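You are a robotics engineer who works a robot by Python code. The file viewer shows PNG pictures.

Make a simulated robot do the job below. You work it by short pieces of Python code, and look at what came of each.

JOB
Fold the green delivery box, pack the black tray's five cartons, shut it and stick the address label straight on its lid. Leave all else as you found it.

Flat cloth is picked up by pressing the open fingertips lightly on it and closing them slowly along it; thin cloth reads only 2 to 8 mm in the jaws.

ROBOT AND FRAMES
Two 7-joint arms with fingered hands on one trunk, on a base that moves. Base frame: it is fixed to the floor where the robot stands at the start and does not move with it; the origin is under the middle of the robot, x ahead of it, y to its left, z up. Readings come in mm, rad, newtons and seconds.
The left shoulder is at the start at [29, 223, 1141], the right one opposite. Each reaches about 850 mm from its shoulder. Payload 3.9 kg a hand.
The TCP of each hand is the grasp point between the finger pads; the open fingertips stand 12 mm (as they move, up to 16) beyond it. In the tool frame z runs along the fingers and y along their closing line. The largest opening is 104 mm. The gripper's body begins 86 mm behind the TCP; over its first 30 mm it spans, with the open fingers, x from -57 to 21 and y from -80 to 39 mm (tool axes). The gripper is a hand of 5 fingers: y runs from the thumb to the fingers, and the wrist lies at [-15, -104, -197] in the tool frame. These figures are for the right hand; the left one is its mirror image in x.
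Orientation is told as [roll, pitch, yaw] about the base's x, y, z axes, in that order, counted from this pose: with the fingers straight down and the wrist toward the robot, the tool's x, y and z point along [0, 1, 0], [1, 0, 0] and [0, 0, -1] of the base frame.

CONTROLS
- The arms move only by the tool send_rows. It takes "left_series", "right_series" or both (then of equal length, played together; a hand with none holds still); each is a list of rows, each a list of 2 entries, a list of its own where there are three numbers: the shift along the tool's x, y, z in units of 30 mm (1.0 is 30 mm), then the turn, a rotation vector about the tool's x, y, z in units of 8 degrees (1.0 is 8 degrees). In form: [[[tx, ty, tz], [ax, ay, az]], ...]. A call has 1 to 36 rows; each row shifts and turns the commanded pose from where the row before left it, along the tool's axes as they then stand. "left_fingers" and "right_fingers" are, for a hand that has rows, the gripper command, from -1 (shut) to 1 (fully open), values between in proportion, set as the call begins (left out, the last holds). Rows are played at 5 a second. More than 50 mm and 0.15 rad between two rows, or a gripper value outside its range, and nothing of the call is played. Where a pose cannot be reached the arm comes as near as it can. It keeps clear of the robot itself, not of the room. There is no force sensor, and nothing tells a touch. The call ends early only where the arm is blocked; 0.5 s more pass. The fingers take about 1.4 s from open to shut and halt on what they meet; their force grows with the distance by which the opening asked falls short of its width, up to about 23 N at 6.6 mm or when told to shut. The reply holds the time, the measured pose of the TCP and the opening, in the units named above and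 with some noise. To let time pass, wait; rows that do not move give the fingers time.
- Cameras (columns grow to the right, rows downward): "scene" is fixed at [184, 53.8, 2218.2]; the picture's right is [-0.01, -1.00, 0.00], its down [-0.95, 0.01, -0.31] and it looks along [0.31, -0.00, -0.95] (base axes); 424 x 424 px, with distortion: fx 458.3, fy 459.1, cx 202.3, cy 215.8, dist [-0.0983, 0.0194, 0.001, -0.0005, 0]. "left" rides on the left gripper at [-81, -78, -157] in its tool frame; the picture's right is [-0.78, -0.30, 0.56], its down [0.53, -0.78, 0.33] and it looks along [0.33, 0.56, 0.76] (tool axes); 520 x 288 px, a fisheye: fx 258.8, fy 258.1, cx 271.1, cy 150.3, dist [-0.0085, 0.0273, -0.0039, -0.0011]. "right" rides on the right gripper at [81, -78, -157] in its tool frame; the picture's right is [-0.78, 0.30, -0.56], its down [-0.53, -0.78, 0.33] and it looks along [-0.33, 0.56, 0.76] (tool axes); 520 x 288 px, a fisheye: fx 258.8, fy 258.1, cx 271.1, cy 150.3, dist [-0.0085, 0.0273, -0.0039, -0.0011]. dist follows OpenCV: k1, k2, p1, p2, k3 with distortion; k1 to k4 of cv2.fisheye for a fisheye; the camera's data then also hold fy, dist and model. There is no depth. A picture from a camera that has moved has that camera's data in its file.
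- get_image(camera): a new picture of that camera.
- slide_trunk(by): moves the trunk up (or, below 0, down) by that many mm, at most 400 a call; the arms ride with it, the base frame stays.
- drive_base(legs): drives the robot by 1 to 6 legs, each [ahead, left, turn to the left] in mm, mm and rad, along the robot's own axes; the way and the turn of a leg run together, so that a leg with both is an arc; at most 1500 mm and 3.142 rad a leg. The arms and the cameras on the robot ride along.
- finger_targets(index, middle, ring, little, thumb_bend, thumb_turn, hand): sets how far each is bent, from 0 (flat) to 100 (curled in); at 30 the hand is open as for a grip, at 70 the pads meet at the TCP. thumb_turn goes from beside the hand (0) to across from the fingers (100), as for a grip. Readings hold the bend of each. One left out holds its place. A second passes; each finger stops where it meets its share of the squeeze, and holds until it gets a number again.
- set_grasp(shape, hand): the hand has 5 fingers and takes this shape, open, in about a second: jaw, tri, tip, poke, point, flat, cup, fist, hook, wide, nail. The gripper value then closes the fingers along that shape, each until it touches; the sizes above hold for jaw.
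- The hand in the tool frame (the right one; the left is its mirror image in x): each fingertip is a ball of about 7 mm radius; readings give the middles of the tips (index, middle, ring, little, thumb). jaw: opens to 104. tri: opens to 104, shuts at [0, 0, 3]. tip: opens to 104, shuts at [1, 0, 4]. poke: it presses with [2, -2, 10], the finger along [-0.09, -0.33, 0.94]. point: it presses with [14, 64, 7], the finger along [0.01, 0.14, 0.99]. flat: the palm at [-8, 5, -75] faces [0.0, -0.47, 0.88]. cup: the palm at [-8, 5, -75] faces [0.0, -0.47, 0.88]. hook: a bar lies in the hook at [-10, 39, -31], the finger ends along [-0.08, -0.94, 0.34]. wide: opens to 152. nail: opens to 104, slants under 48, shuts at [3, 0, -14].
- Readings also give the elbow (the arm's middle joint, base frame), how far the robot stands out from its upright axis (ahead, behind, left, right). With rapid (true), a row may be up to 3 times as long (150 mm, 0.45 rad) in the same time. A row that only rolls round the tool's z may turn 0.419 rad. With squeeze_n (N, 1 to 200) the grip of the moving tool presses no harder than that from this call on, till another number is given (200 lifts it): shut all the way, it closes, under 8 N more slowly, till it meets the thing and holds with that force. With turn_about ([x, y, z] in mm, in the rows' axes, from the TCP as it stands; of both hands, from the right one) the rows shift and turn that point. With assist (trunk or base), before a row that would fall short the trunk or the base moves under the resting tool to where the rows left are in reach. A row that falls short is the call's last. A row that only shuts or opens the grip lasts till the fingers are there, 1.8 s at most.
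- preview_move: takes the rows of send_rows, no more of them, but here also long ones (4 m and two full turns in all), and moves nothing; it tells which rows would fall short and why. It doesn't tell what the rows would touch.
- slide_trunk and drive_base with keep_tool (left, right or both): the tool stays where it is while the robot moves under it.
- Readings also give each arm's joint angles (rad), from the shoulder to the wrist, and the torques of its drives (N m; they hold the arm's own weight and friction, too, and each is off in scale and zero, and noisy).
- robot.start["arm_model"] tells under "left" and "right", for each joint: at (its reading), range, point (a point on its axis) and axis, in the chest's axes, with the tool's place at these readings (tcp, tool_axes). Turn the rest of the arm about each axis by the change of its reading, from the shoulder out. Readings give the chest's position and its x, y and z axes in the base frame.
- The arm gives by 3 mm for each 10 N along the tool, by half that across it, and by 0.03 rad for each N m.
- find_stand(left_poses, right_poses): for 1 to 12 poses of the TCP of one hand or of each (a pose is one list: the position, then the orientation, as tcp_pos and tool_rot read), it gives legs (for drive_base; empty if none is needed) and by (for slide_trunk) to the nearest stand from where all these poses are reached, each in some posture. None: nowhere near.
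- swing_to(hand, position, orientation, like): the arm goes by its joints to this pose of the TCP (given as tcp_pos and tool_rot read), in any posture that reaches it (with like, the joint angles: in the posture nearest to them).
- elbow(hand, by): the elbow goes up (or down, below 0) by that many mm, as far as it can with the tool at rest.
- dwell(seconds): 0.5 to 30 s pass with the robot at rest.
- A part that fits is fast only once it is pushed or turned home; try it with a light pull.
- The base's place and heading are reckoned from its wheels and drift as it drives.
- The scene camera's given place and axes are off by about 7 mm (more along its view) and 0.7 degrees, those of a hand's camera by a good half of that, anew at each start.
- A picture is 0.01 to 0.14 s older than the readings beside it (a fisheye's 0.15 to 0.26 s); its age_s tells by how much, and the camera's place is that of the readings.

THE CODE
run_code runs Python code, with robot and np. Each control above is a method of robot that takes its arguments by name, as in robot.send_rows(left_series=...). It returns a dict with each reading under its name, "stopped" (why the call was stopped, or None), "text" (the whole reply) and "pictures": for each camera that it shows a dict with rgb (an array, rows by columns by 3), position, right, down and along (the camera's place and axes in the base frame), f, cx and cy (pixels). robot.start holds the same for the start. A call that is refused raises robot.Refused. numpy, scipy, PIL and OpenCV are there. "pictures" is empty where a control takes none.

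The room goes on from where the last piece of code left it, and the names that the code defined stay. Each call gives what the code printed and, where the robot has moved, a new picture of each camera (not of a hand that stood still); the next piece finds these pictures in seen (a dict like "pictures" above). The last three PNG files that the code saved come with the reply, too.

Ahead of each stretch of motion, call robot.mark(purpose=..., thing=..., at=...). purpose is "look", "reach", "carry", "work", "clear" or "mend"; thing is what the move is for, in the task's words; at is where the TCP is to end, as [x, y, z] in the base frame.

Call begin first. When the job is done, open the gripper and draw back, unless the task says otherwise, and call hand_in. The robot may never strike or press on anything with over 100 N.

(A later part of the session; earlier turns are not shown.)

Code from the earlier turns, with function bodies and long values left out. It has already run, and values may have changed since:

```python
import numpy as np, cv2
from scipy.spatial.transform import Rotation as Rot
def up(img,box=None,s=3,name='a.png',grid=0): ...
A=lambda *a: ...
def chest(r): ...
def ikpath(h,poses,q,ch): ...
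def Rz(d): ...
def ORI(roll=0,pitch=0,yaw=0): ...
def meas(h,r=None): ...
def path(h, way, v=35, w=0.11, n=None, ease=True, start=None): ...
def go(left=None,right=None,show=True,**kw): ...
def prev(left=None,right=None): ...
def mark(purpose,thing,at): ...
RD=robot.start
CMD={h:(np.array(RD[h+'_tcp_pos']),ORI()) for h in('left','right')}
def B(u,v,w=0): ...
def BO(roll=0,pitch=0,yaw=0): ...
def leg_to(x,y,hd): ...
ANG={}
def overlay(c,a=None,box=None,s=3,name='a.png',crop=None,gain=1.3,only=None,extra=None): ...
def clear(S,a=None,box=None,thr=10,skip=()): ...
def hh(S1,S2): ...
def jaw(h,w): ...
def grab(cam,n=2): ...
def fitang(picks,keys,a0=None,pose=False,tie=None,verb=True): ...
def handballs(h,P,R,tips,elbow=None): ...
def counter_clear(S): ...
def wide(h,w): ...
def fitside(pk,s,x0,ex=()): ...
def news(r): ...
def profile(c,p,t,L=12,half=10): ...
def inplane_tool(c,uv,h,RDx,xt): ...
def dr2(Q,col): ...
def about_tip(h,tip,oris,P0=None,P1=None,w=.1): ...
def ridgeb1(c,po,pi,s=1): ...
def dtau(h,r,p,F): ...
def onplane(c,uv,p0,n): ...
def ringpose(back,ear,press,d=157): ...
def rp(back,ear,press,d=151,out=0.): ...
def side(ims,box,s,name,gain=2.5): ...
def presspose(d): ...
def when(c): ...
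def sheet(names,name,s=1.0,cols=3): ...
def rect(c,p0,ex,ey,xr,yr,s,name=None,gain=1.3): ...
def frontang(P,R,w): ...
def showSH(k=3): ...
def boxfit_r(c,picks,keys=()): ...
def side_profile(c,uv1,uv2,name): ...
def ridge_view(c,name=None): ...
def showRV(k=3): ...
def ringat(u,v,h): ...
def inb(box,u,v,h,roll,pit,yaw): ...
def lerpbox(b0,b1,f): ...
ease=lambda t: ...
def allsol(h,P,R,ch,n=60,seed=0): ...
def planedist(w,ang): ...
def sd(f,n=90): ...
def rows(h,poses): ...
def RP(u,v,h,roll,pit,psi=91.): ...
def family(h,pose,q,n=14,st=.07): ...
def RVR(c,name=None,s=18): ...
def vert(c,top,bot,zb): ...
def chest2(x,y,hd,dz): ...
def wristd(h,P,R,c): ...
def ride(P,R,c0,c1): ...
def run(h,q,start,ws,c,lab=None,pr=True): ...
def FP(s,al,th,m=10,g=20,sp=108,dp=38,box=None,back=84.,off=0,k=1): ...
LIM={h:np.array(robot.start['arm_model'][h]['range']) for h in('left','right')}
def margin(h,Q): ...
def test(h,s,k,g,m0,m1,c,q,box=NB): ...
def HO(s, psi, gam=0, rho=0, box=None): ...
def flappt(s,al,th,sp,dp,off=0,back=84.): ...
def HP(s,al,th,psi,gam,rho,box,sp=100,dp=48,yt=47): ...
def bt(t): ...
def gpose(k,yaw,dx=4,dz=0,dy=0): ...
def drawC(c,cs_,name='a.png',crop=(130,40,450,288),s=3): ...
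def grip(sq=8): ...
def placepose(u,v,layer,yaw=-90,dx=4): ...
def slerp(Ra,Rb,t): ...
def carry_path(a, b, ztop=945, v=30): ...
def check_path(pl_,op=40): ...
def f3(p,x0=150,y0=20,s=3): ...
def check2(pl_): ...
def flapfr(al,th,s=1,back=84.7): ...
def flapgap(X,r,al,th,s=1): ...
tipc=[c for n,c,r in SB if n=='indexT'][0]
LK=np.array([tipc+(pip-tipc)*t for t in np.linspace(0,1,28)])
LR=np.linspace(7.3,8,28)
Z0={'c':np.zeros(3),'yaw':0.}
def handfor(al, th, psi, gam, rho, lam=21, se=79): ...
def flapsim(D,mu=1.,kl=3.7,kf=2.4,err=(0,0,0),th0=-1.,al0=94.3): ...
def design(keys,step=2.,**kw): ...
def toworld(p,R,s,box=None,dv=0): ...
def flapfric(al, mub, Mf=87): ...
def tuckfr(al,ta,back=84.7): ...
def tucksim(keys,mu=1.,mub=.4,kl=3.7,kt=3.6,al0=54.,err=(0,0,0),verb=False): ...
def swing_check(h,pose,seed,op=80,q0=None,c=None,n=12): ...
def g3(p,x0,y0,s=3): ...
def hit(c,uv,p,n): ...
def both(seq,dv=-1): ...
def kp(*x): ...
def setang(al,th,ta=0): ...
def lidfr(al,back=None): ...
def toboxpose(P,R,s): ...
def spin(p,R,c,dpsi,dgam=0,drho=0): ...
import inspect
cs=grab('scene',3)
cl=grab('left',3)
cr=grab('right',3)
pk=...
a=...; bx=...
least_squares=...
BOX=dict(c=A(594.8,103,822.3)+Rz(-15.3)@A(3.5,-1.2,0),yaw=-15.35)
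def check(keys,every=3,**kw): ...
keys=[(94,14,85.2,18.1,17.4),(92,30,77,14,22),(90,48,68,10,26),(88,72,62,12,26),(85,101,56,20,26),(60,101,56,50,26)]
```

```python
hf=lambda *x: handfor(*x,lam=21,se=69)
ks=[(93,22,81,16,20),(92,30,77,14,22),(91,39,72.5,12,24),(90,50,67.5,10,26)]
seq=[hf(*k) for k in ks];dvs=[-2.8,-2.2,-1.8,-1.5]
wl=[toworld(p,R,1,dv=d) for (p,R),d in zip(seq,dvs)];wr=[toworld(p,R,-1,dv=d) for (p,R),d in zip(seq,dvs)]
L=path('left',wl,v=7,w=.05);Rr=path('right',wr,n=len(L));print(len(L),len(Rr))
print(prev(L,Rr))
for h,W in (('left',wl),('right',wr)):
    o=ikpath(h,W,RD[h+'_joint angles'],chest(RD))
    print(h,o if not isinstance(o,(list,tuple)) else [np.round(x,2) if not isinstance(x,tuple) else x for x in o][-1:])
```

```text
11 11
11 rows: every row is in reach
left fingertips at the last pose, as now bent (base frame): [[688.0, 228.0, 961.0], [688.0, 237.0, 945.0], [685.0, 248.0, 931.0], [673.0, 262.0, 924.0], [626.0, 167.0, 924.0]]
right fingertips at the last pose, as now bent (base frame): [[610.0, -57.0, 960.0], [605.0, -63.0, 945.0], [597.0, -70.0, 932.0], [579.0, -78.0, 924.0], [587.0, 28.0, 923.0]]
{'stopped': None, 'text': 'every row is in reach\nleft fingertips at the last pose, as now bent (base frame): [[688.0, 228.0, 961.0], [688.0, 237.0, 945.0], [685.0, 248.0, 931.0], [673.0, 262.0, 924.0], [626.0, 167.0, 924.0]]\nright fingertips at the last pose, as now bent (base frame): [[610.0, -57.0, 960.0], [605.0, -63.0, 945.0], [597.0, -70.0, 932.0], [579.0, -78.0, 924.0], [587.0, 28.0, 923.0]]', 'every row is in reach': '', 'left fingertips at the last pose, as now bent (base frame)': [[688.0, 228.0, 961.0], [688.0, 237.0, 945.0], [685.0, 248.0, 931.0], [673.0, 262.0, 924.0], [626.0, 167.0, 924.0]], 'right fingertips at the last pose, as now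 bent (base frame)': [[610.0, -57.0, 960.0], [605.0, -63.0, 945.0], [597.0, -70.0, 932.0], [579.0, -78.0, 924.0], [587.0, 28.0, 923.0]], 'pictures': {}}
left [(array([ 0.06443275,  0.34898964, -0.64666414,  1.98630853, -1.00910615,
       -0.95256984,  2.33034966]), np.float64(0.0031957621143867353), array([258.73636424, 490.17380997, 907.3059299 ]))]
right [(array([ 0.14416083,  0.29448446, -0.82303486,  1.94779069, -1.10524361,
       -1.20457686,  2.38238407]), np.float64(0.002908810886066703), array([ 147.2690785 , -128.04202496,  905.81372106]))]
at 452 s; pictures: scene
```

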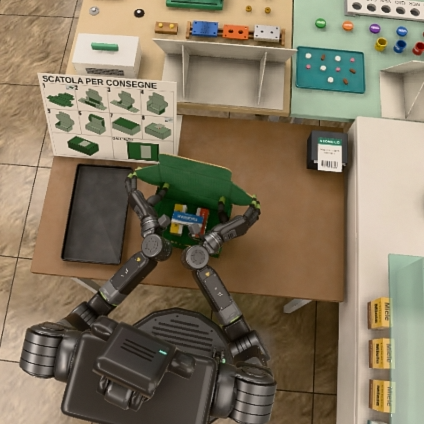

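```python
mark('work','lid flaps of the green delivery box',wl[-1][0])
r=go(left=L,right=Rr)
cs=grab('scene',2);cl=grab('left',2);cr=grab('right',2)
a=setang(90,50)
overlay(cs,a,BOX,s=4,name='a.png',crop=(60,130,280,330));overlay(cl,a,BOX,s=2,name='b.png');overlay(cr,a,BOX,s=2,name='c.png')
```

```text
t 454.7 stopped None
left tcp [654.6 202.7 940.9] rpy [-69.9 -18.9  46.4] err [ 0.2 -0.2 -1.1] [-0.4  0.3 -0. ] w 80.3 elbow [267.9, 495.3, 908.9]
   q [0.082, 0.374, -0.675, 1.986, -1.0, -0.977, 2.36] tau [7.54, 0.47, 1.46, 6.48, -0.82, 0.75, -0.13] bend [39.0, 39.0, 39.0, 39.0, 39.0, 98.0]
   tips [[-5.8, 47.3, 4.4], [10.7, 46.8, 3.9], [27.8, 48.0, 0.6], [42.1, 48.1, -14.9], [0.2, -47.7, 3.4]]
right tcp [594.1 -15.9 942.1] rpy [ 70.  -19.4 -77.3] err [-0.3 -0.2  0.1] [ 0.1 -0.2 -0.2] w 78.7 elbow [148.3, -129.0, 907.5]
   q [0.145, 0.298, -0.829, 1.948, -1.11, -1.21, 2.393] tau [7.5, -0.03, 2.03, 5.61, -0.97, 0.66, 0.02] bend [40.0, 39.0, 40.0, 39.0, 40.0, 99.0]
   tips [[5.8, 46.7, 3.2], [-11.1, 46.7, 3.7], [-27.1, 46.8, -0.1], [-42.2, 47.6, -16.0], [0.4, -48.4, 3.6]]
at 455 s; pictures: scene, right, left, a.png, b.png, c.png
```

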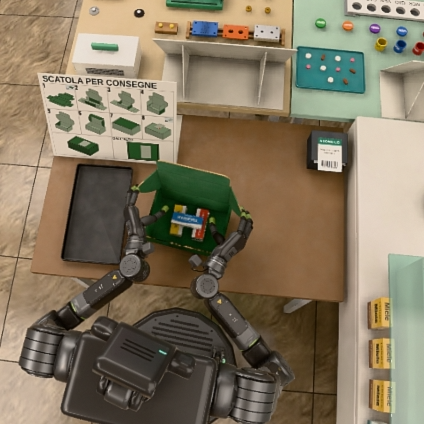

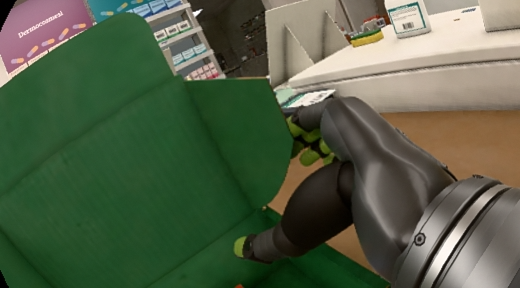

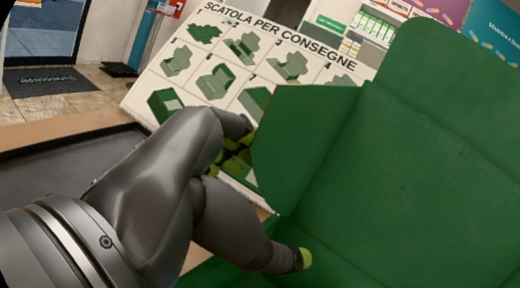

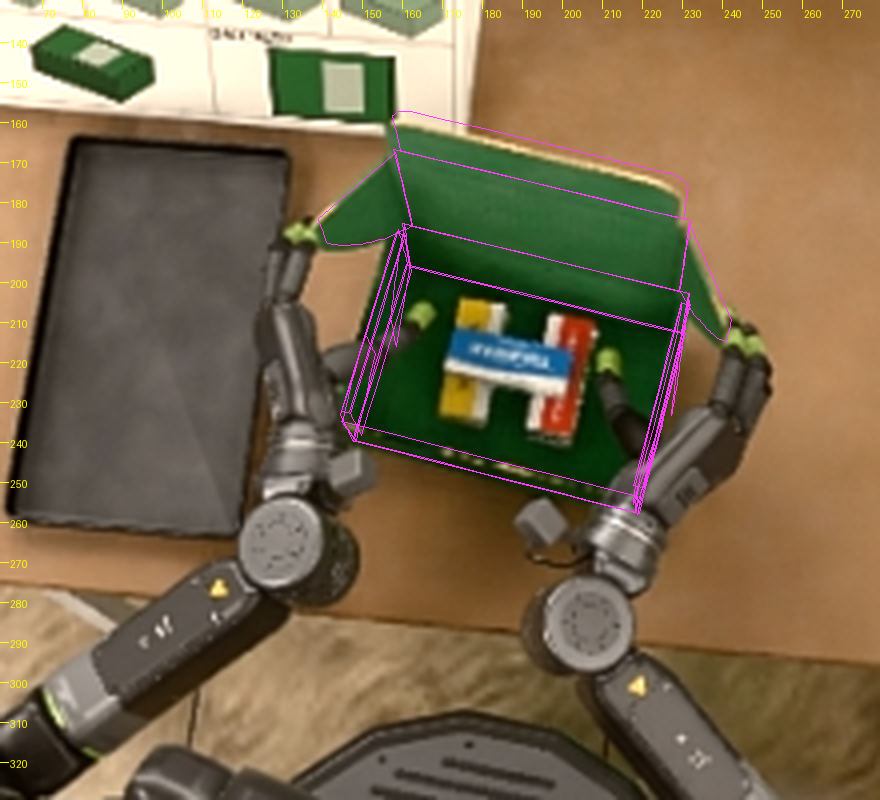

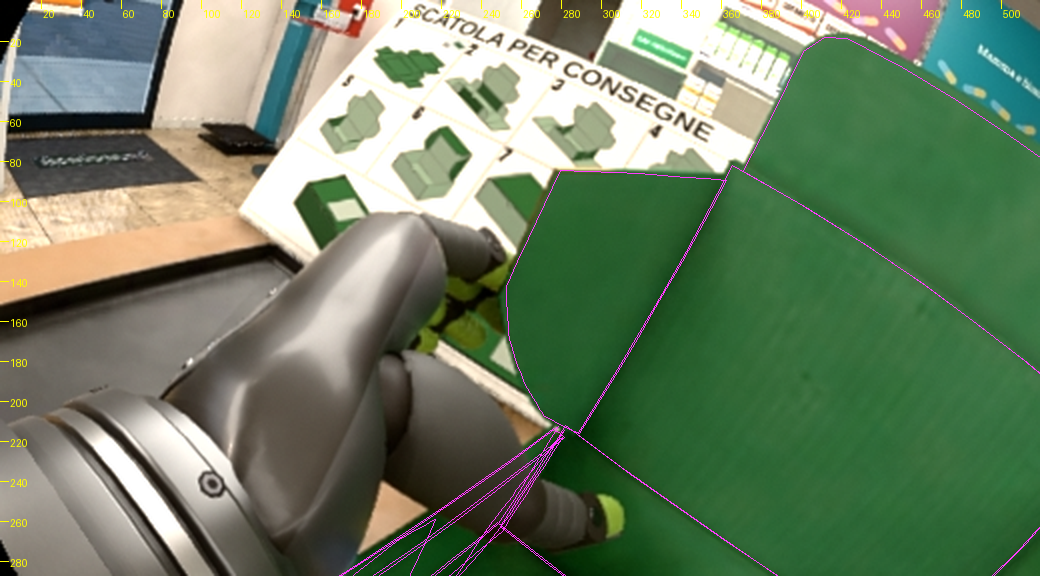

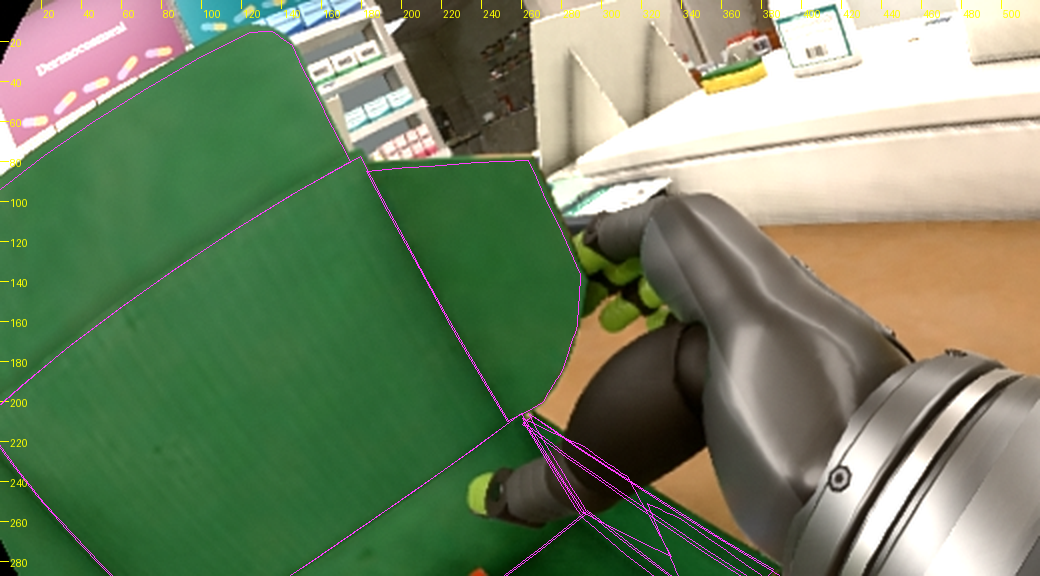

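```python
keys=[(90,50,67.5,10,26),(88,72,62,12,26),(85,101,56,20,26)]
D=design(keys,lam=21,se=69);seq=[x[1] for i,x in enumerate(D) if i%3==2 or i==len(D)-1];print(handfor.sd,len(seq))
wl=[toworld(p,R,1,dv=-1.2) for p,R in seq];wr=[toworld(p,R,-1,dv=-1.2) for p,R in seq]
L=path('left',wl,v=7,w=.05);Rr=path('right',wr,n=len(L));print(len(L))
p_=robot.preview_move(left_series=rows('left',L),right_series=rows('right',Rr)) if False else prev(L,Rr)
if 'every row is in reach' in p_['text']:
    mark('work','lid flaps of the green delivery box',wl[-1][0])
    r=go(left=L,right=Rr)
    cs=grab('scene',2);cl=grab('left',2);cr=grab('right',2)
    a=setang(85,101)
    overlay(cs,a,BOX,s=4,name='a.png',crop=(60,130,280,330));overlay(cl,a,BOX,s=2,name='b.png');overlay(cr,a,BOX,s=2,name='c.png')
```

```text
(np.float64(60.68403387239009), np.float64(49.74799389661133)) 9
10
10 rows: every row is in reach
left fingertips at the last pose, as now bent (base frame): [[653.0, 193.0, 955.0], [650.0, 202.0, 940.0], [646.0, 213.0, 928.0], [635.0, 230.0, 924.0], [573.0, 145.0, 936.0]]
right fingertips at the last pose, as now bent (base frame): [[598.0, -8.0, 955.0], [591.0, -14.0, 941.0], [581.0, -20.0, 929.0], [563.0, -31.0, 924.0], [554.0, 75.0, 936.0]]
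t 457.3 stopped None
left tcp [611.4 173.5 945.8] rpy [-59.   -8.3  33.8] err [ 0.6 -0.8 -0.3] [-0.4  0.2  0.2] w 80.0 elbow [282.5, 509.5, 919.1]
   q [0.134, 0.44, -0.719, 2.203, -0.522, -1.14, 2.044] tau [7.74, 0.0, 1.25, 6.39, -0.48, 1.06, -0.11] bend [40.0, 39.0, 39.0, 39.0, 39.0, 98.0]
   tips [[-6.7, 45.4, 3.7], [10.7, 46.8, 3.9], [27.8, 48.0, 0.6], [42.1, 48.1, -14.9], [0.2, -47.7, 3.4]]
right tcp [571.4  30.3 947.4] rpy [ 58.8  -8.9 -64.2] err [-0.2 -0.9  1.3] [-0.2 -0.2  0. ] w 80.0 elbow [151.2, -128.9, 907.5]
   q [0.161, 0.297, -0.831, 2.155, -0.712, -1.299, 2.075] tau [7.12, -0.39, 1.62, 5.47, -0.46, 1.03, -0.03] bend [39.0, 39.0, 40.0, 39.0, 40.0, 99.0]
   tips [[5.8, 46.7, 3.2], [-11.1, 46.7, 3.7], [-27.1, 46.8, -0.1], [-42.2, 47.6, -16.0], [0.4, -48.4, 3.6]]
at 457 s; pictures: scene, right, left, a.png, b.png, c.png
```

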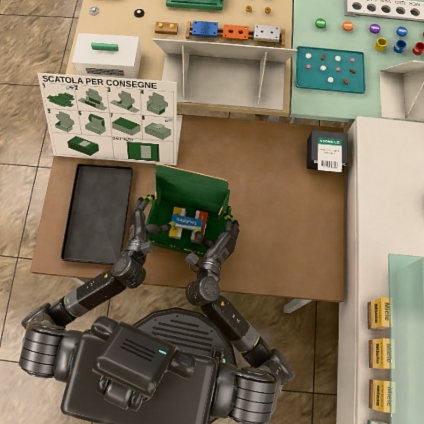

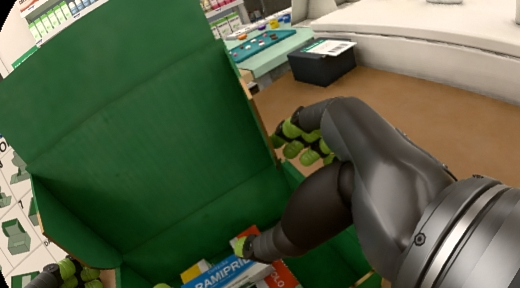

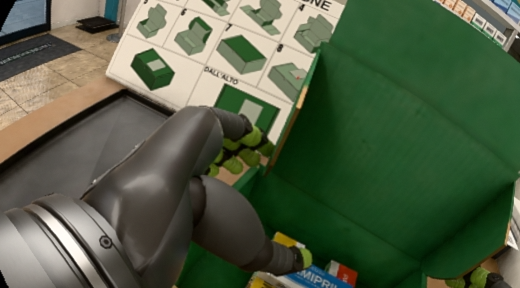

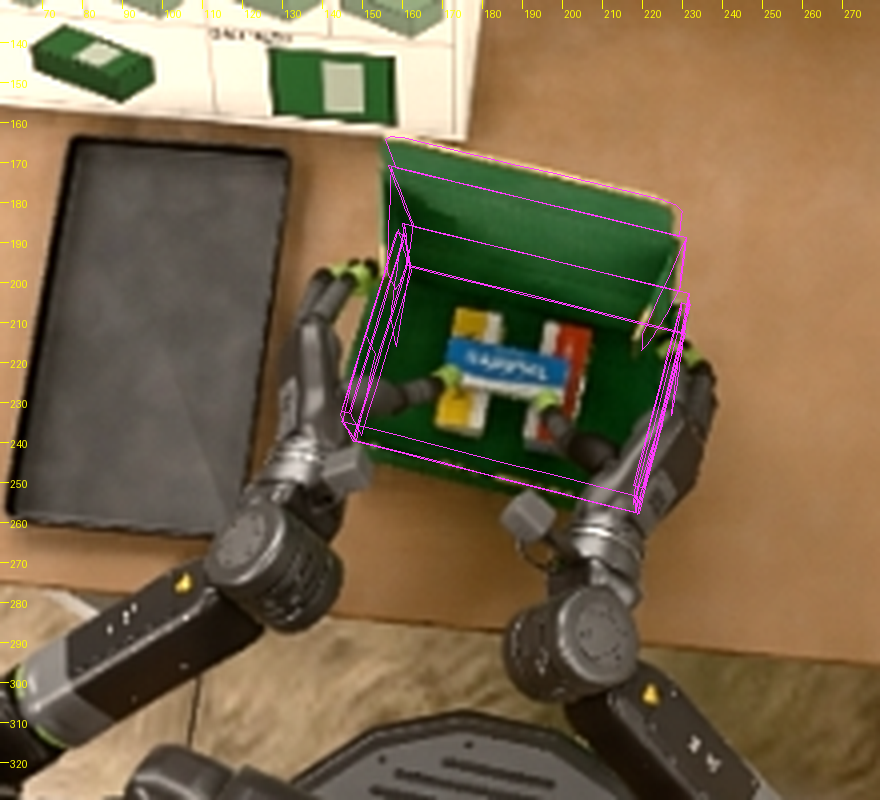

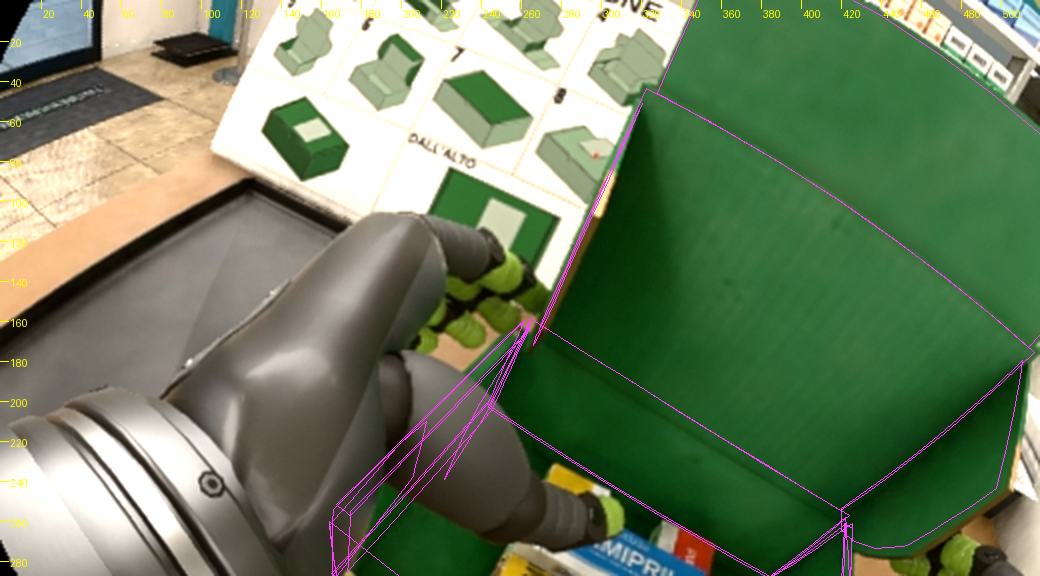

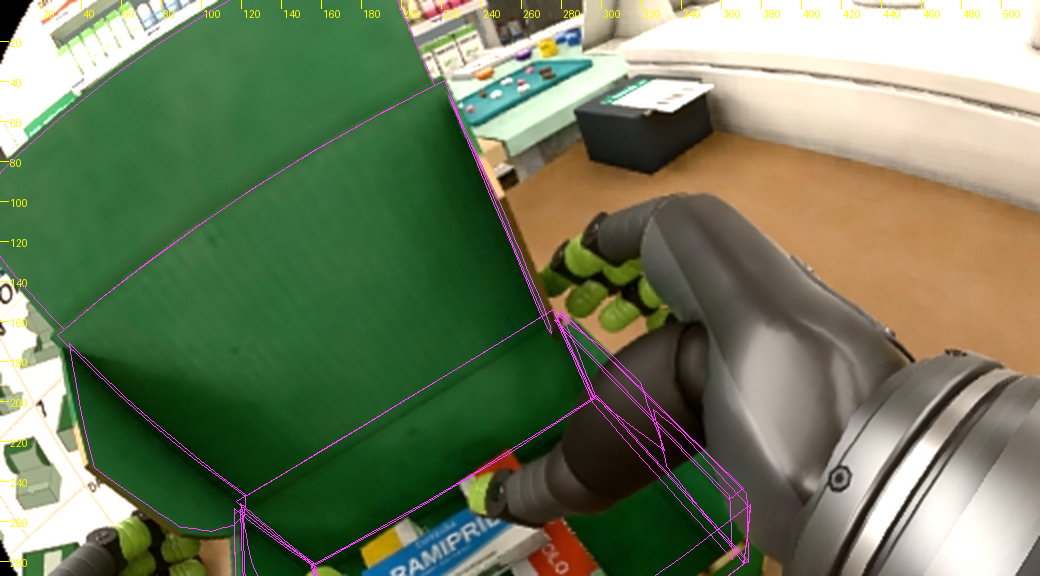

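```python
def br(img,g=.6): return (255*(img/255.)**g).astype(np.uint8)
up(br(cl['rgb']),(240,20,520,288),4,'a.png',20);up(br(cr['rgb']),(0,20,320,288),4,'b.png',20);up(br(cs['rgb']),(135,155,245,270),8,'c.png',10)
```

```text
at 457 s; pictures: a.png, b.png, c.png
```

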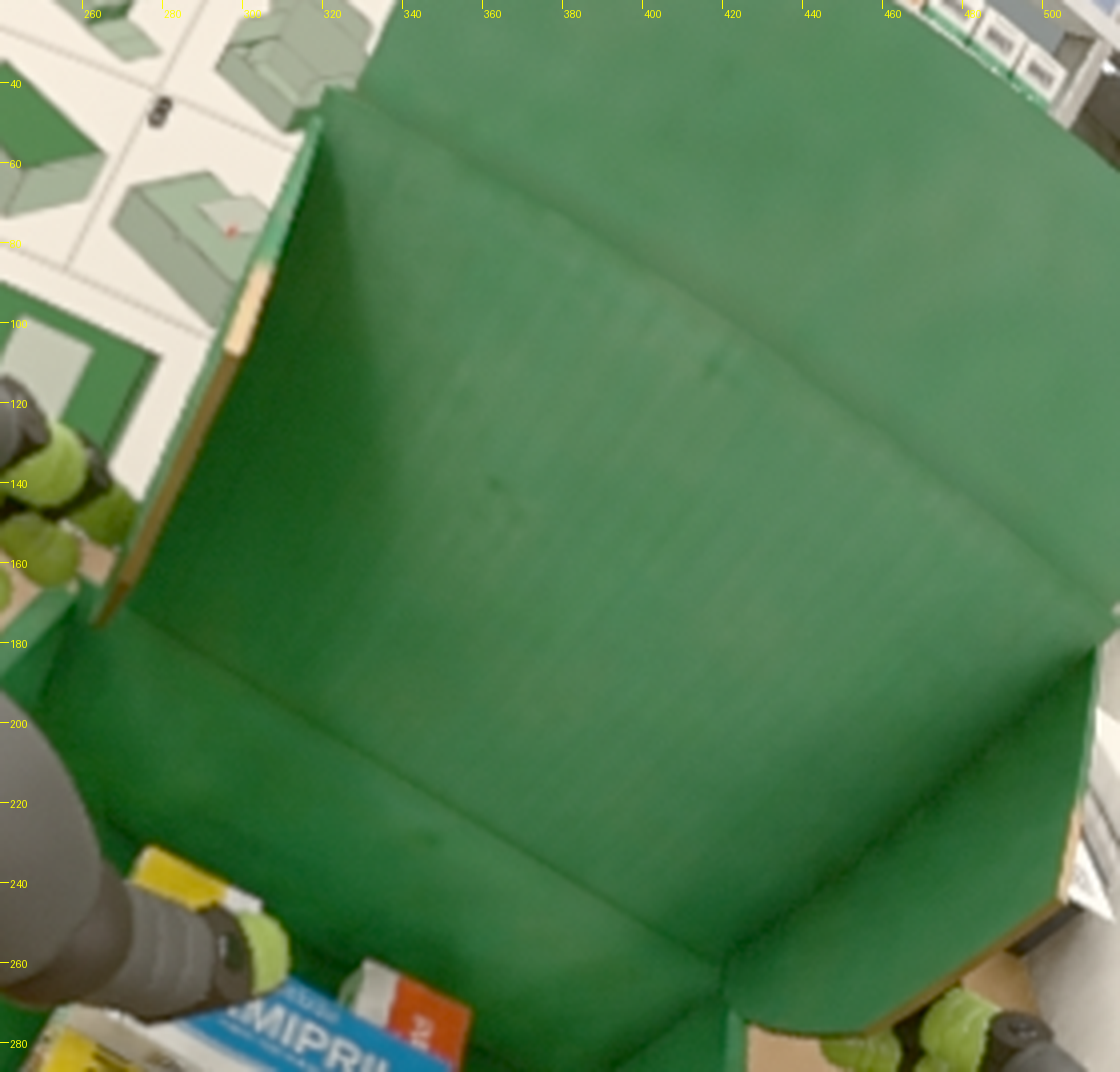

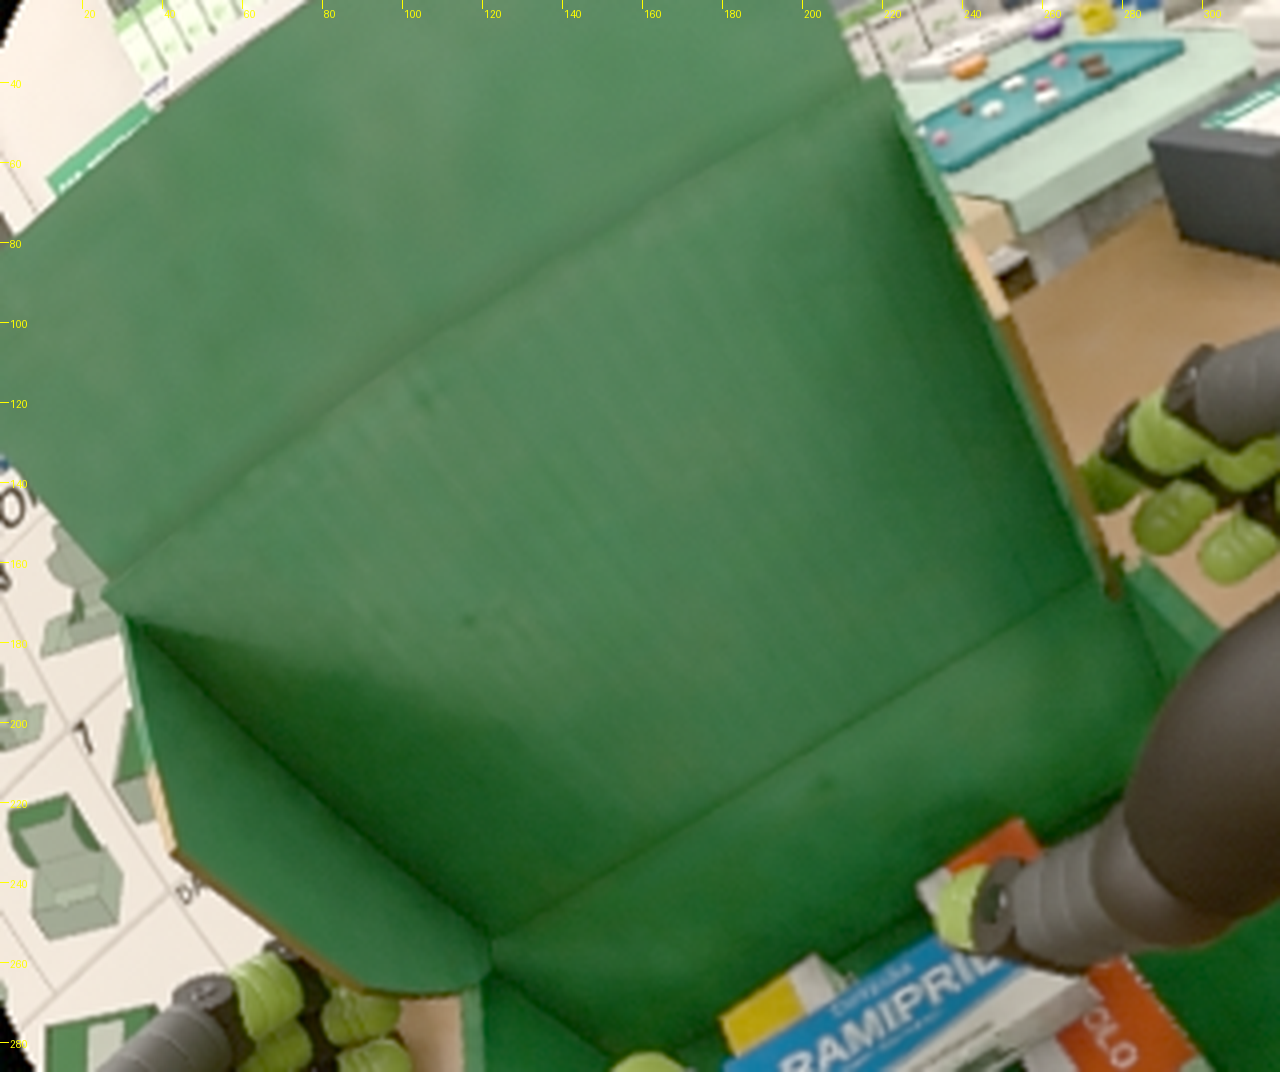

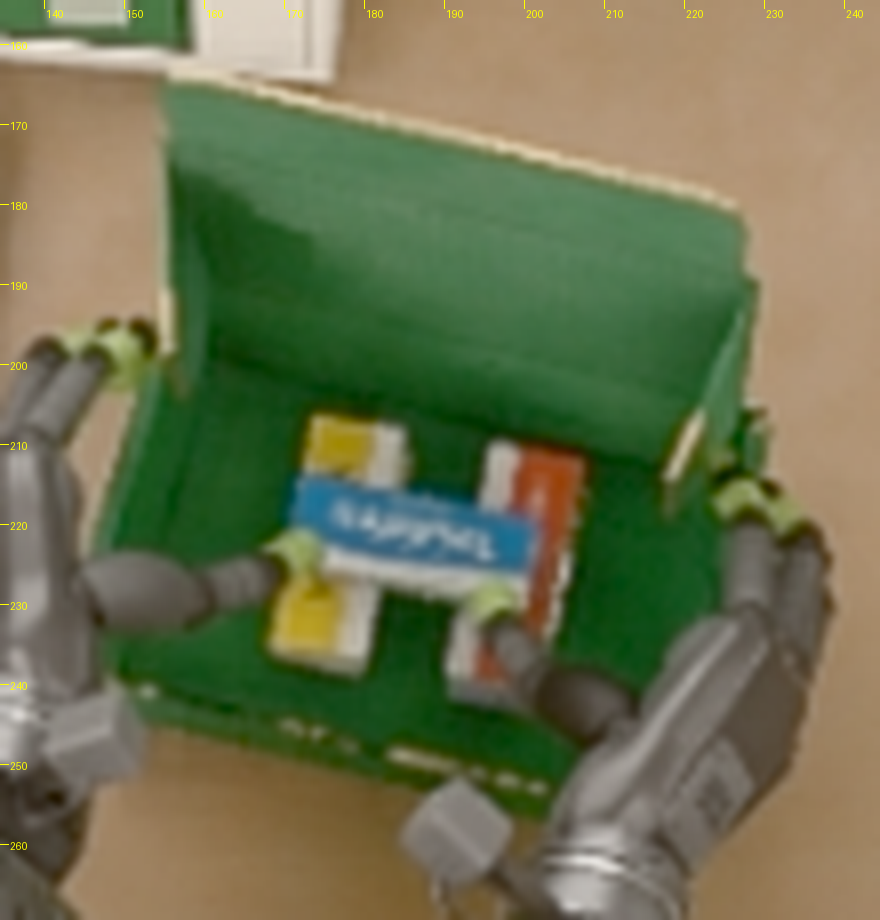

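```python
pk=[(cl,(322,42),'lid',302,107),(cl,(298,108.7),'flapL',271,175),(cl,(505.7,245),'flapR',271,-175),(cl,(420.5,262),'lid',155.5,-105.5),
    (cr,(220.5,38.7),'lid',302,-107),(cr,(26.2,168.7),'lid',302,107),(cr,(43.7,233.2),'flapL',271,175),(cr,(251.2,99.2),'flapR',271,-175),(cr,(123,256.2),'lid',155.5,105.5)]
a,bx=fitang(pk,['lid','flapL','flapR'],a0=setang(87,100),pose=True);print(bx)
al=180-a['back']-a['lid'];print(al)
overlay(cs,a,bx,s=4,name='a.png',crop=(60,130,280,330));overlay(cl,a,bx,s=2,name='b.png');overlay(cr,a,bx,s=2,name='c.png')
B0=BOX;BOX=bx
for h,s,k in (('left',1,'flapL'),('right',-1,'flapR')):
    P,R=meas(h);p,Rb=toboxpose(P,R,s);X=p+LK@Rb.T;g,c_,n=flapgap(X,LR,al,a[k]);j=g.argmin();print(h,p.round(1),g[j].round(1),c_[j].round(1),j)
BOX=B0
```

```text
{'lid': 6.2, 'flapL': 104.0, 'flapR': 100.7} [-13.8  -0.4   0.5] res [-0.8  1.3 -0.4 -0.  -1.3 -0.  -1.5  0.   1.8  0.9  0.   0.7 -0.3 -1.
  0.2 -1.1 -0.  -0.1]
{'c': array([584.42406808, 104.16507156, 822.3       ]), 'yaw': np.float64(-14.89664845610697)}
88.81075910629659
left [  8.2  73.9 123.5] -1.6 [56.3 38.6  1.5] 0
right [  6.4  74.7 125.1] -2.4 [58.5 40.9  1.5] 0
at 457 s; pictures: a.png, b.png, c.png
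```

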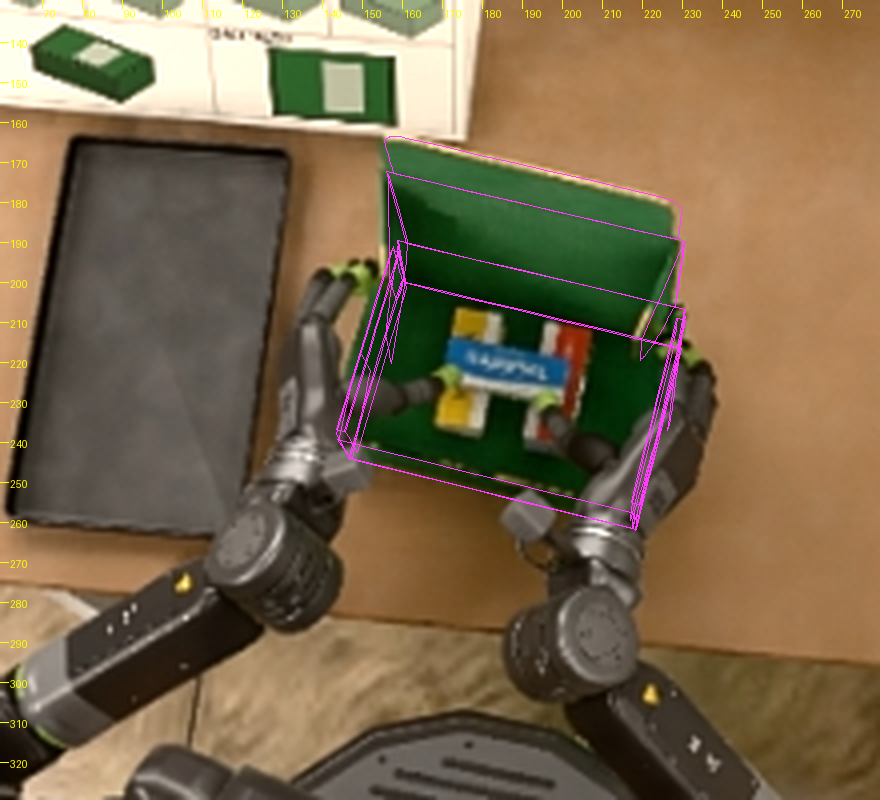

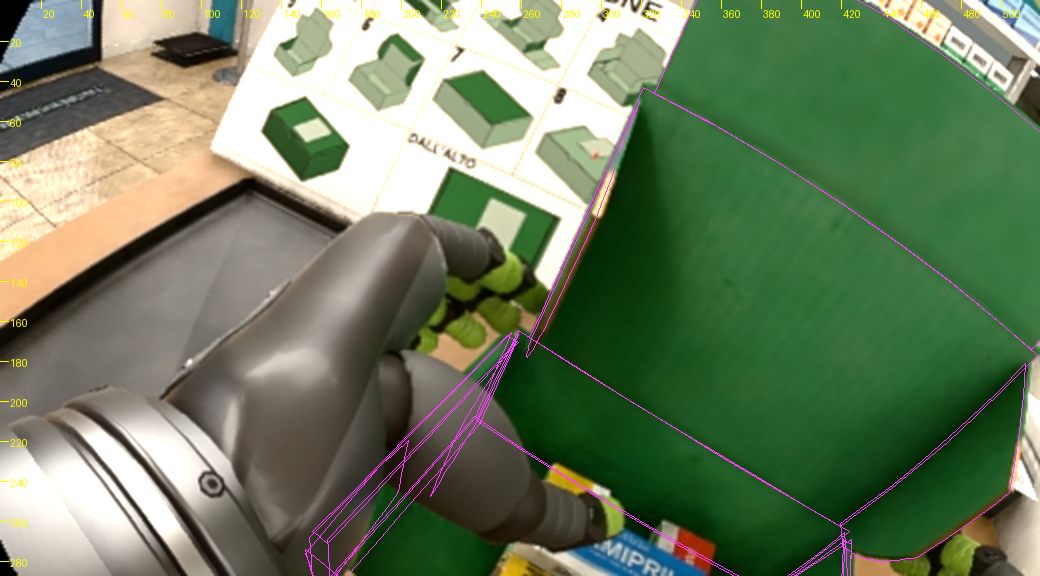

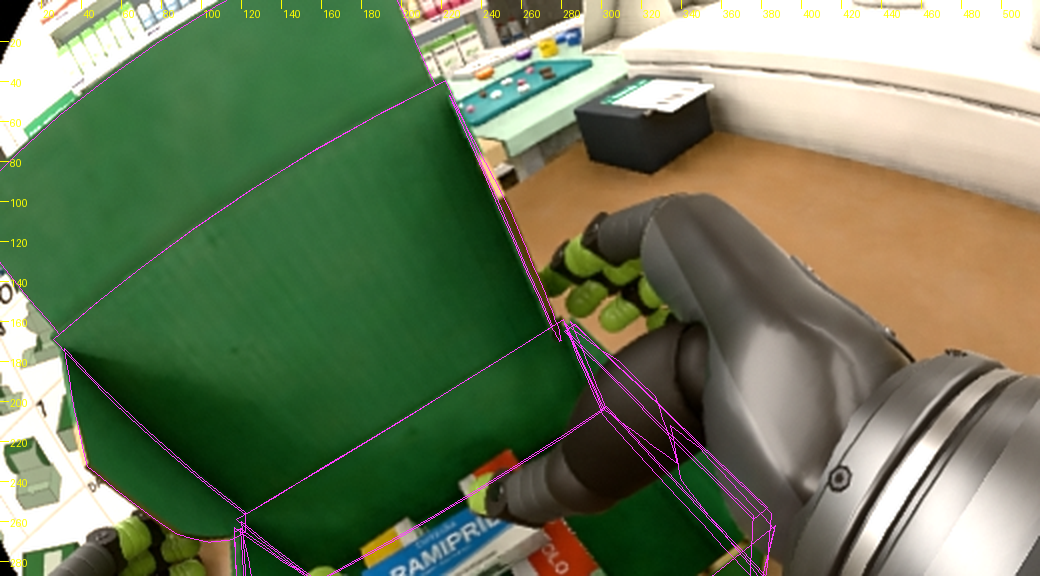

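```python
BOX=bx;ANG.update(lid=6.2,flapL=104,flapR=101)
def about(P,R,deg,dz=0,du=0,extra=0):
    Q0=Rz(BOX['yaw']);H=BOX['c']+Q0@lidfr(90)[0];Q=Rot.from_rotvec(Q0@A(0,-np.radians(deg),0)*1).as_matrix()
    return H+Q@(P-H)+Q0@A(du,0,dz),Q@R
# rigid swing would pitch nose UP; test both
for h,s in (('left',1),):
    P,R=about(*CMD[h],30);p,Rb=toboxpose(P,R,s);print(p.round(1))
    r_=least_squares(lambda x:Rot.from_matrix(HO(1,*x,Z0)@Rb.T).as_rotvec(),[56,10,23]);print(r_.x)
def tipat(al,th,psi,gam,rho,sd):
    R=HO(1,psi,gam,rho,Z0);O,es,ed,no=flapfr(al,th);t=O+sd[0]*es+sd[1]*ed+7.0*no
    return t-R@tipc,R
print(tipat(88.8,103,56,20,26,(57.4,39.8))[0],[toboxpose(*CMD[h],s)[0].round(1) for h,s in (('left',1),('right',-1))])
for al,gam,rho in ((80,28,26),(70,38,26),(62,46,26),(56,52,26),(52,56,26),(56,40,26),(52,44,26),(56,40,32),(52,44,32),(52,56,32)):
    p,R=tipat(al,103,56,gam,rho,(57.4,39.8));Pl,Rl=toworld(p,R,1);Pr,Rr=toworld(p,R,-1)
    Sl=handballs('left',Pl,Rl,jaw('left',80));Sr=handballs('right',Pr,Rr,jaw('right',80))
    o=[ikpath(h,[CMD[h],W],RD[h+'_joint angles'],chest(RD))[-1] for h,W in (('left',(Pl,Rl)),('right',(Pr,Rr)))]
    print(al,gam,rho,p.round(0),hh(Sl,Sr),clear(Sl,setang(al,103),thr=12),[(x[0].round(2),round(x[1],2)) for x in o])
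```

```text
[-5.1 74.5 79.8]
[ 55.52539372 -10.20862898  26.15428046]
[  7.16431158  74.10024796 124.27439714] [array([  7.5,  74.5, 123.8]), array([  6.3,  73.8, 123.8])]
80 28 26 [ -2.  74. 122.] thumbT-thumbT:60 flapL/indexT:-1 flapL/index2:4 flapL/middleT:8 [(array([ 0.19,  0.42, -0.71,  2.25, -0.36, -1.32,  1.94]), np.float64(0.01)), (array([ 0.2 ,  0.27, -0.79,  2.2 , -0.54, -1.43,  1.96]), np.float64(0.01))]
70 38 26 [-10.  74. 119.] thumbT-thumbT:60 flapL/indexT:-1 flapL/index2:4 flapL/middleT:9 outL/ringT:11 ridgeL/ringT:11 [(array([ 0.26,  0.39, -0.68,  2.27, -0.17, -1.52,  1.85]), np.float64(0.02)), (array([ 0.25,  0.22, -0.74,  2.22, -0.38, -1.62,  1.86]), np.float64(0.02))]
62 46 26 [-15.  74. 116.] thumbT-thumbT:60 flapL/indexT:-1 flapL/index2:3 outL/ringT:6 ridgeL/ringT:6 flapL/middleT:9 inL/ringT:10 [(array([ 0.33,  0.35, -0.64,  2.25, -0.04, -1.67,  1.8 ]), np.float64(0.03)), (array([ 0.29,  0.17, -0.69,  2.21, -0.26, -1.76,  1.79]), np.float64(0.03))]
56 52 26 [-17.  74. 113.] thumbT-thumbT:60 flapL/indexT:-1 outL/ringT:2 ridgeL/ringT:2 flapL/index2:3 ridgeL/middleT:7 inL/middleT:7 inL/ringT:7 outL/middleT:8 flapL/middleT:9 outL/ring2:11 ridgeL/ring2:11 [(array([ 0.37,  0.32, -0.61,  2.22,  0.04, -1.78,  1.76]), np.float64(0.03)), (array([ 0.33,  0.13, -0.64,  2.18, -0.18, -1.85,  1.75]), np.float64(0.03))]
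52 56 26 [-18.  74. 110.] thumbT-thumbT:60 flapL/indexT:-1 outL/ringT:0 ridgeL/ringT:0 flapL/index2:3 ridgeL/middleT:3 inL/middleT:3 outL/middleT:4 inL/ringT:5 earFL/ringT:9 flapL/middleT:9 outL/middle2:9 outL/ring2:9 ridgeL/middle2:9 ridgeL/ring2:9 inL/middle2:12 [(array([ 0.4 ,  0.29, -0.59,  2.19,  0.09, -1.84,  1.74]), np.float64(0.03)), (array([ 0.36,  0.11, -0.61,  2.16, -0.14, -1.91,  1.73]), np.float64(0.03))]
56 40 26 [-18.  74. 105.] thumbT-thumbT:60 outL/ringT:-2 ridgeL/ringT:-2 flapL/indexT:-1 flapL/index2:3 ridgeL/middleT:5 inL/middleT:5 inL/ringT:5 outL/middleT:6 outL/ring2:7 ridgeL/ring2:7 flapL/middleT:9 earFL/ringT:10 outL/middle2:11 ridgeL/middle2:11 outL/littleT:12 ridgeL/littleT:12 [(array([ 0.24,  0.39, -0.68,  2.26, -0.17, -1.53,  1.85]), np.float64(0.02)), (array([ 0.22,  0.22, -0.74,  2.22, -0.37, -1.62,  1.86]), np.float64(0.02))]
52 44 26 [-20.  74. 103.] thumbT-thumbT:60 outL/ringT:-3 ridgeL/ringT:-3 flapL/indexT:-1 ridgeL/middleT:1 inL/middleT:1 outL/middleT:2 flapL/index2:3 inL/ringT:4 outL/ring2:5 ridgeL/ring2:5 earFL/ringT:6 outL/middle2:7 ridgeL/middle2:7 flapL/middleT:9 inL/middle2:10 outL/littleT:11 ridgeL/littleT:11 inL/ring2:11 [(array([ 0.27,  0.37, -0.66,  2.25, -0.1 , -1.6 ,  1.83]), np.float64(0.03)), (array([ 0.25,  0.2 , -0.72,  2.21, -0.31, -1.69,  1.83]), np.float64(0.02))]
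56 40 32 [-20.  77. 103.] cam-cam:60 flapL/indexT:-1 outL/ringT:2 ridgeL/ringT:2 flapL/index2:3 ridgeL/middleT:5 outL/middleT:6 inL/middleT:6 inL/ringT:8 flapL/middleT:10 outL/ring2:10 ridgeL/ring2:10 [(array([ 0.26,  0.43, -0.71,  2.26, -0.15, -1.52,  1.79]), np.float64(0.02)), (array([ 0.25,  0.25, -0.77,  2.22, -0.35, -1.63,  1.8 ]), np.float64(0.02))]
52 44 32 [-22.  77. 101.] cam-cam:60 flapL/indexT:-1 outL/ringT:0 ridgeL/ringT:0 ridgeL/middleT:1 outL/middleT:2 inL/middleT:2 flapL/index2:3 inL/ringT:7 earFL/ringT:8 outL/middle2:8 outL/ring2:8 ridgeL/middle2:8 ridgeL/ring2:8 flapL/middleT:10 inL/middle2:11 [(array([ 0.3 ,  0.41, -0.69,  2.25, -0.08, -1.59,  1.76]), np.float64(0.03)), (array([ 0.27,  0.23, -0.74,  2.22, -0.28, -1.69,  1.77]), np.float64(0.02))]
52 56 32 [-21.  77. 109.] cam-cam:60 flapL/indexT:-1 flapL/index2:2 outL/ringT:2 ridgeL/ringT:2 outL/middleT:4 ridgeL/middleT:4 inL/middleT:4 inL/ringT:8 earFL/ringT:11 flapL/middleT:11 flapL/palm:11 outL/middle2:11 ridgeL/middle2:11 outL/ring2:12 ridgeL/ring2:12 [(array([ 0.42,  0.33, -0.62,  2.19,  0.13, -1.83,  1.68]), np.float64(0.03)), (array([ 0.38,  0.14, -0.64,  2.16, -0.1 , -1.91,  1.67]), np.float64(0.03))]
at 457 s; pictures: none, as the robot has not moved
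```

```python
print(np.round(LIM['left'] if isinstance(LIM,dict) else LIM,2))
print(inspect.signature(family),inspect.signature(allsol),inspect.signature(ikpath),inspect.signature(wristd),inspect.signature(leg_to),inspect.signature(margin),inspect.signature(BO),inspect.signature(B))
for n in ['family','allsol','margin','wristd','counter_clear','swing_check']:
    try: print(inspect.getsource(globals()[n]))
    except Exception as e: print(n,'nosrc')
print(RD['chest position'],RD['chest axes'],RD['stands out'],RD['robot x, y, heading'])
for w in (0,10,20,40,60,80,104): print(w,jaw('left',w).round(1).tolist())
```

```text
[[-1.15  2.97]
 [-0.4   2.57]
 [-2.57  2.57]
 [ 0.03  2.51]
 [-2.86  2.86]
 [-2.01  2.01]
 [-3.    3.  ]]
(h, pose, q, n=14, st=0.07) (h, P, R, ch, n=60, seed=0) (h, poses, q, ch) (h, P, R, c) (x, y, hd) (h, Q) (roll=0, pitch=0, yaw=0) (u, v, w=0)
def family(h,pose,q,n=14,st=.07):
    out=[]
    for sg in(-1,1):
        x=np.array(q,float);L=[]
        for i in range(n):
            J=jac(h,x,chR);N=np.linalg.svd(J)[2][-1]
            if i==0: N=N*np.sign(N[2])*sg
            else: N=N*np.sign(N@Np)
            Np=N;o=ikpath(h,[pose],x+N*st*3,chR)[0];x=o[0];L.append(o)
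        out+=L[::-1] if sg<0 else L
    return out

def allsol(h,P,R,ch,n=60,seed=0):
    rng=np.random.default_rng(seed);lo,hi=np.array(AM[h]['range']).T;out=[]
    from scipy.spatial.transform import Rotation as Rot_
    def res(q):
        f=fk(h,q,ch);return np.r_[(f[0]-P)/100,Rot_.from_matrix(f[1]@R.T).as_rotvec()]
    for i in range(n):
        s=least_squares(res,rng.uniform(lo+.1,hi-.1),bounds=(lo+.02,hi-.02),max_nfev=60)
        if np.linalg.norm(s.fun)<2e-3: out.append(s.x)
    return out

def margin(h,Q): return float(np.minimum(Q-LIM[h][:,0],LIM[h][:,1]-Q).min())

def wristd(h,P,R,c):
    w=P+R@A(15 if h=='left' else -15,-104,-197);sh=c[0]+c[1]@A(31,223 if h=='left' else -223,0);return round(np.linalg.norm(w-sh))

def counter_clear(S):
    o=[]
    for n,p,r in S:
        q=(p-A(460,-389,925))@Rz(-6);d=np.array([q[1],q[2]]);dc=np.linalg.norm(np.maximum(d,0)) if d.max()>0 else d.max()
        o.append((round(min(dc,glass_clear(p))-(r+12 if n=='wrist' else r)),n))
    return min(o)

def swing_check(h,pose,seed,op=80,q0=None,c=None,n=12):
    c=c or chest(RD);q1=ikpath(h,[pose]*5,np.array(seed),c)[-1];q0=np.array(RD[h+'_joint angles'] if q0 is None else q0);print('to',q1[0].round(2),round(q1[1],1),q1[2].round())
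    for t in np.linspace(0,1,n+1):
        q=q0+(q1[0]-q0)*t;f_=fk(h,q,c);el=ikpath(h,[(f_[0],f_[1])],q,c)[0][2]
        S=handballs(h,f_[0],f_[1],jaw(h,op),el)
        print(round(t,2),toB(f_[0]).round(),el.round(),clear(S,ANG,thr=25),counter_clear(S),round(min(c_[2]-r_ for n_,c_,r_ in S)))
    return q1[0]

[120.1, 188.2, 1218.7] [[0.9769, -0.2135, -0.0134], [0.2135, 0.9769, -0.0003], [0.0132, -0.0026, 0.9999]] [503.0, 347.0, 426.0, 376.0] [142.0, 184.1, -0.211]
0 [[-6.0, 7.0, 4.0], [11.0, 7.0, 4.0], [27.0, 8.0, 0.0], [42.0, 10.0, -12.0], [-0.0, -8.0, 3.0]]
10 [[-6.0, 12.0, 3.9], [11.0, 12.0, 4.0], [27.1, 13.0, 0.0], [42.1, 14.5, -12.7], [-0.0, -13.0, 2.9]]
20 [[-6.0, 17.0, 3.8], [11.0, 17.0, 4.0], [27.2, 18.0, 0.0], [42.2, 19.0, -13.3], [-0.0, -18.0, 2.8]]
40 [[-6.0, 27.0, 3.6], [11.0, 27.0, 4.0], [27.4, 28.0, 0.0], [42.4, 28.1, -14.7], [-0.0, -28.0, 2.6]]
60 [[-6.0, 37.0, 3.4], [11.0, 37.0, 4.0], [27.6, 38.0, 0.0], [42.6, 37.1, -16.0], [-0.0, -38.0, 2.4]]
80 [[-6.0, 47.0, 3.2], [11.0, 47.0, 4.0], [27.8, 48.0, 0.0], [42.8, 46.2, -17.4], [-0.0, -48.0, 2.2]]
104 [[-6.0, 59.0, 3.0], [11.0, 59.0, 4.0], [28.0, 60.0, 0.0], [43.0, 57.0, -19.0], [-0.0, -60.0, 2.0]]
at 457 s; pictures: none, as the robot has not moved
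```

```python
def TP(al,ta,d,pitch,v=25,fy=0.,off=0.,yaw=0):
    # TCP so that the point (x=0,y=fy,z=3.5) of the hand lies on the tuck at distance d, off above its mid-plane
    O,et,no=tuckfr(al,ta);R=ORI(0,-pitch,yaw);p=O+d*et+off*no+A(0,v,0)-R@A(0,fy,3.5)
    return BOX['c']+Rz(BOX['yaw'])@p,Rz(BOX['yaw'])@R
def BS(v=-10,z=48,tilt=25,lean=10,u=96.,yaw=0):
    R0_=np.c_[A(-1,0,0),A(0,1,0),A(0,0,-1)]
    R=Rz(yaw)@Rot.from_rotvec([0,np.radians(lean),0]).as_matrix()@Rot.from_rotvec([np.radians(tilt),0,0]).as_matrix()@R0_
    return B(u,v,z),Rz(BOX['yaw'])@R
ch=chest(RD)
low=tipat(55,103,56,52,30,(57.4,39.8));lowL,lowR=toworld(*low,1),toworld(*low,-1)
tk=[TP(55,0,57,68),TP(52,50,57,68),TP(40,85,57,55,fy=27,off=8.8),TP(22,108,55,40,fy=27,off=8.8)]
o=ikpath('left',[lowL]+tk,RD['left_joint angles'],ch)
for x,W in zip(o,[lowL]+tk): print('L',x[0].round(2),round(x[1],2),x[2].round(),wristd('left',*W,ch),(W[0]+W[1]@A(15,-104,-197)).round())
for tilt,lean,yaw in ((25,10,0),(40,10,0),(50,10,0),(40,10,10)):
    W=BS(tilt=tilt,lean=lean,yaw=yaw);o=ikpath('right',[lowR,slerp_(lowR,W,.5) if 'slerp_' in globals() else lowR,W],RD['right_joint angles'],ch)[-1]
    S=handballs('right',*W,jaw('right',80),o[2])
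    print('R',tilt,lean,o[0].round(2),round(o[1],2),o[2].round(),wristd('right',*W,ch),clear(S,setang(55,90),thr=12),counter_clear(S))
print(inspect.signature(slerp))
```

```text
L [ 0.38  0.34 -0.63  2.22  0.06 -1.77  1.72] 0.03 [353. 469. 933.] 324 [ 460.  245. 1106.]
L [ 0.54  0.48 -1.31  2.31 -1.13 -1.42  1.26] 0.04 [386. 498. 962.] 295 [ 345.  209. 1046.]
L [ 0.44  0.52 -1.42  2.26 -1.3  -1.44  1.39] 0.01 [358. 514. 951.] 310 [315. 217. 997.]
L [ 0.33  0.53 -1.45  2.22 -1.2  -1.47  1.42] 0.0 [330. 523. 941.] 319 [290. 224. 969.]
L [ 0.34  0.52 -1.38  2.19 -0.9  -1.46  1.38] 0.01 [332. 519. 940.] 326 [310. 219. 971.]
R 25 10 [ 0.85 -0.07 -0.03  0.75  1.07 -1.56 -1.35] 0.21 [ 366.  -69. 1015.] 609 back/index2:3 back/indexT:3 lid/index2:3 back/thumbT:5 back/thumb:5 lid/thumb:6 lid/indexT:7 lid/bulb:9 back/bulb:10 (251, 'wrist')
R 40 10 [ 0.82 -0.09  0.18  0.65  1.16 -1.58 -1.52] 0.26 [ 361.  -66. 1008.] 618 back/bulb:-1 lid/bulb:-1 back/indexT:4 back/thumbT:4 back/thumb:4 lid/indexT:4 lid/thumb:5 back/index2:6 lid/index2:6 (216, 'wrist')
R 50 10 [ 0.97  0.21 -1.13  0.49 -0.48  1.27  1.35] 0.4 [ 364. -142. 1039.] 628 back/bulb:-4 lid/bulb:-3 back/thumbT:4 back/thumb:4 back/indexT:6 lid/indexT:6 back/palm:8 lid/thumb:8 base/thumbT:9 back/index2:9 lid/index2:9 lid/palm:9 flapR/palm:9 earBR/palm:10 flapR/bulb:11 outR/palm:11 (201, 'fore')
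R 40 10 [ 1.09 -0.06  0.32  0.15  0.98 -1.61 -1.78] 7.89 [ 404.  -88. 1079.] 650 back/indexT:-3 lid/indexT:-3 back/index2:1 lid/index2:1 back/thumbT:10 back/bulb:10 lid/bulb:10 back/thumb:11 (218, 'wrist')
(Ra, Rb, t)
at 457 s; pictures: none, as the robot has not moved
```

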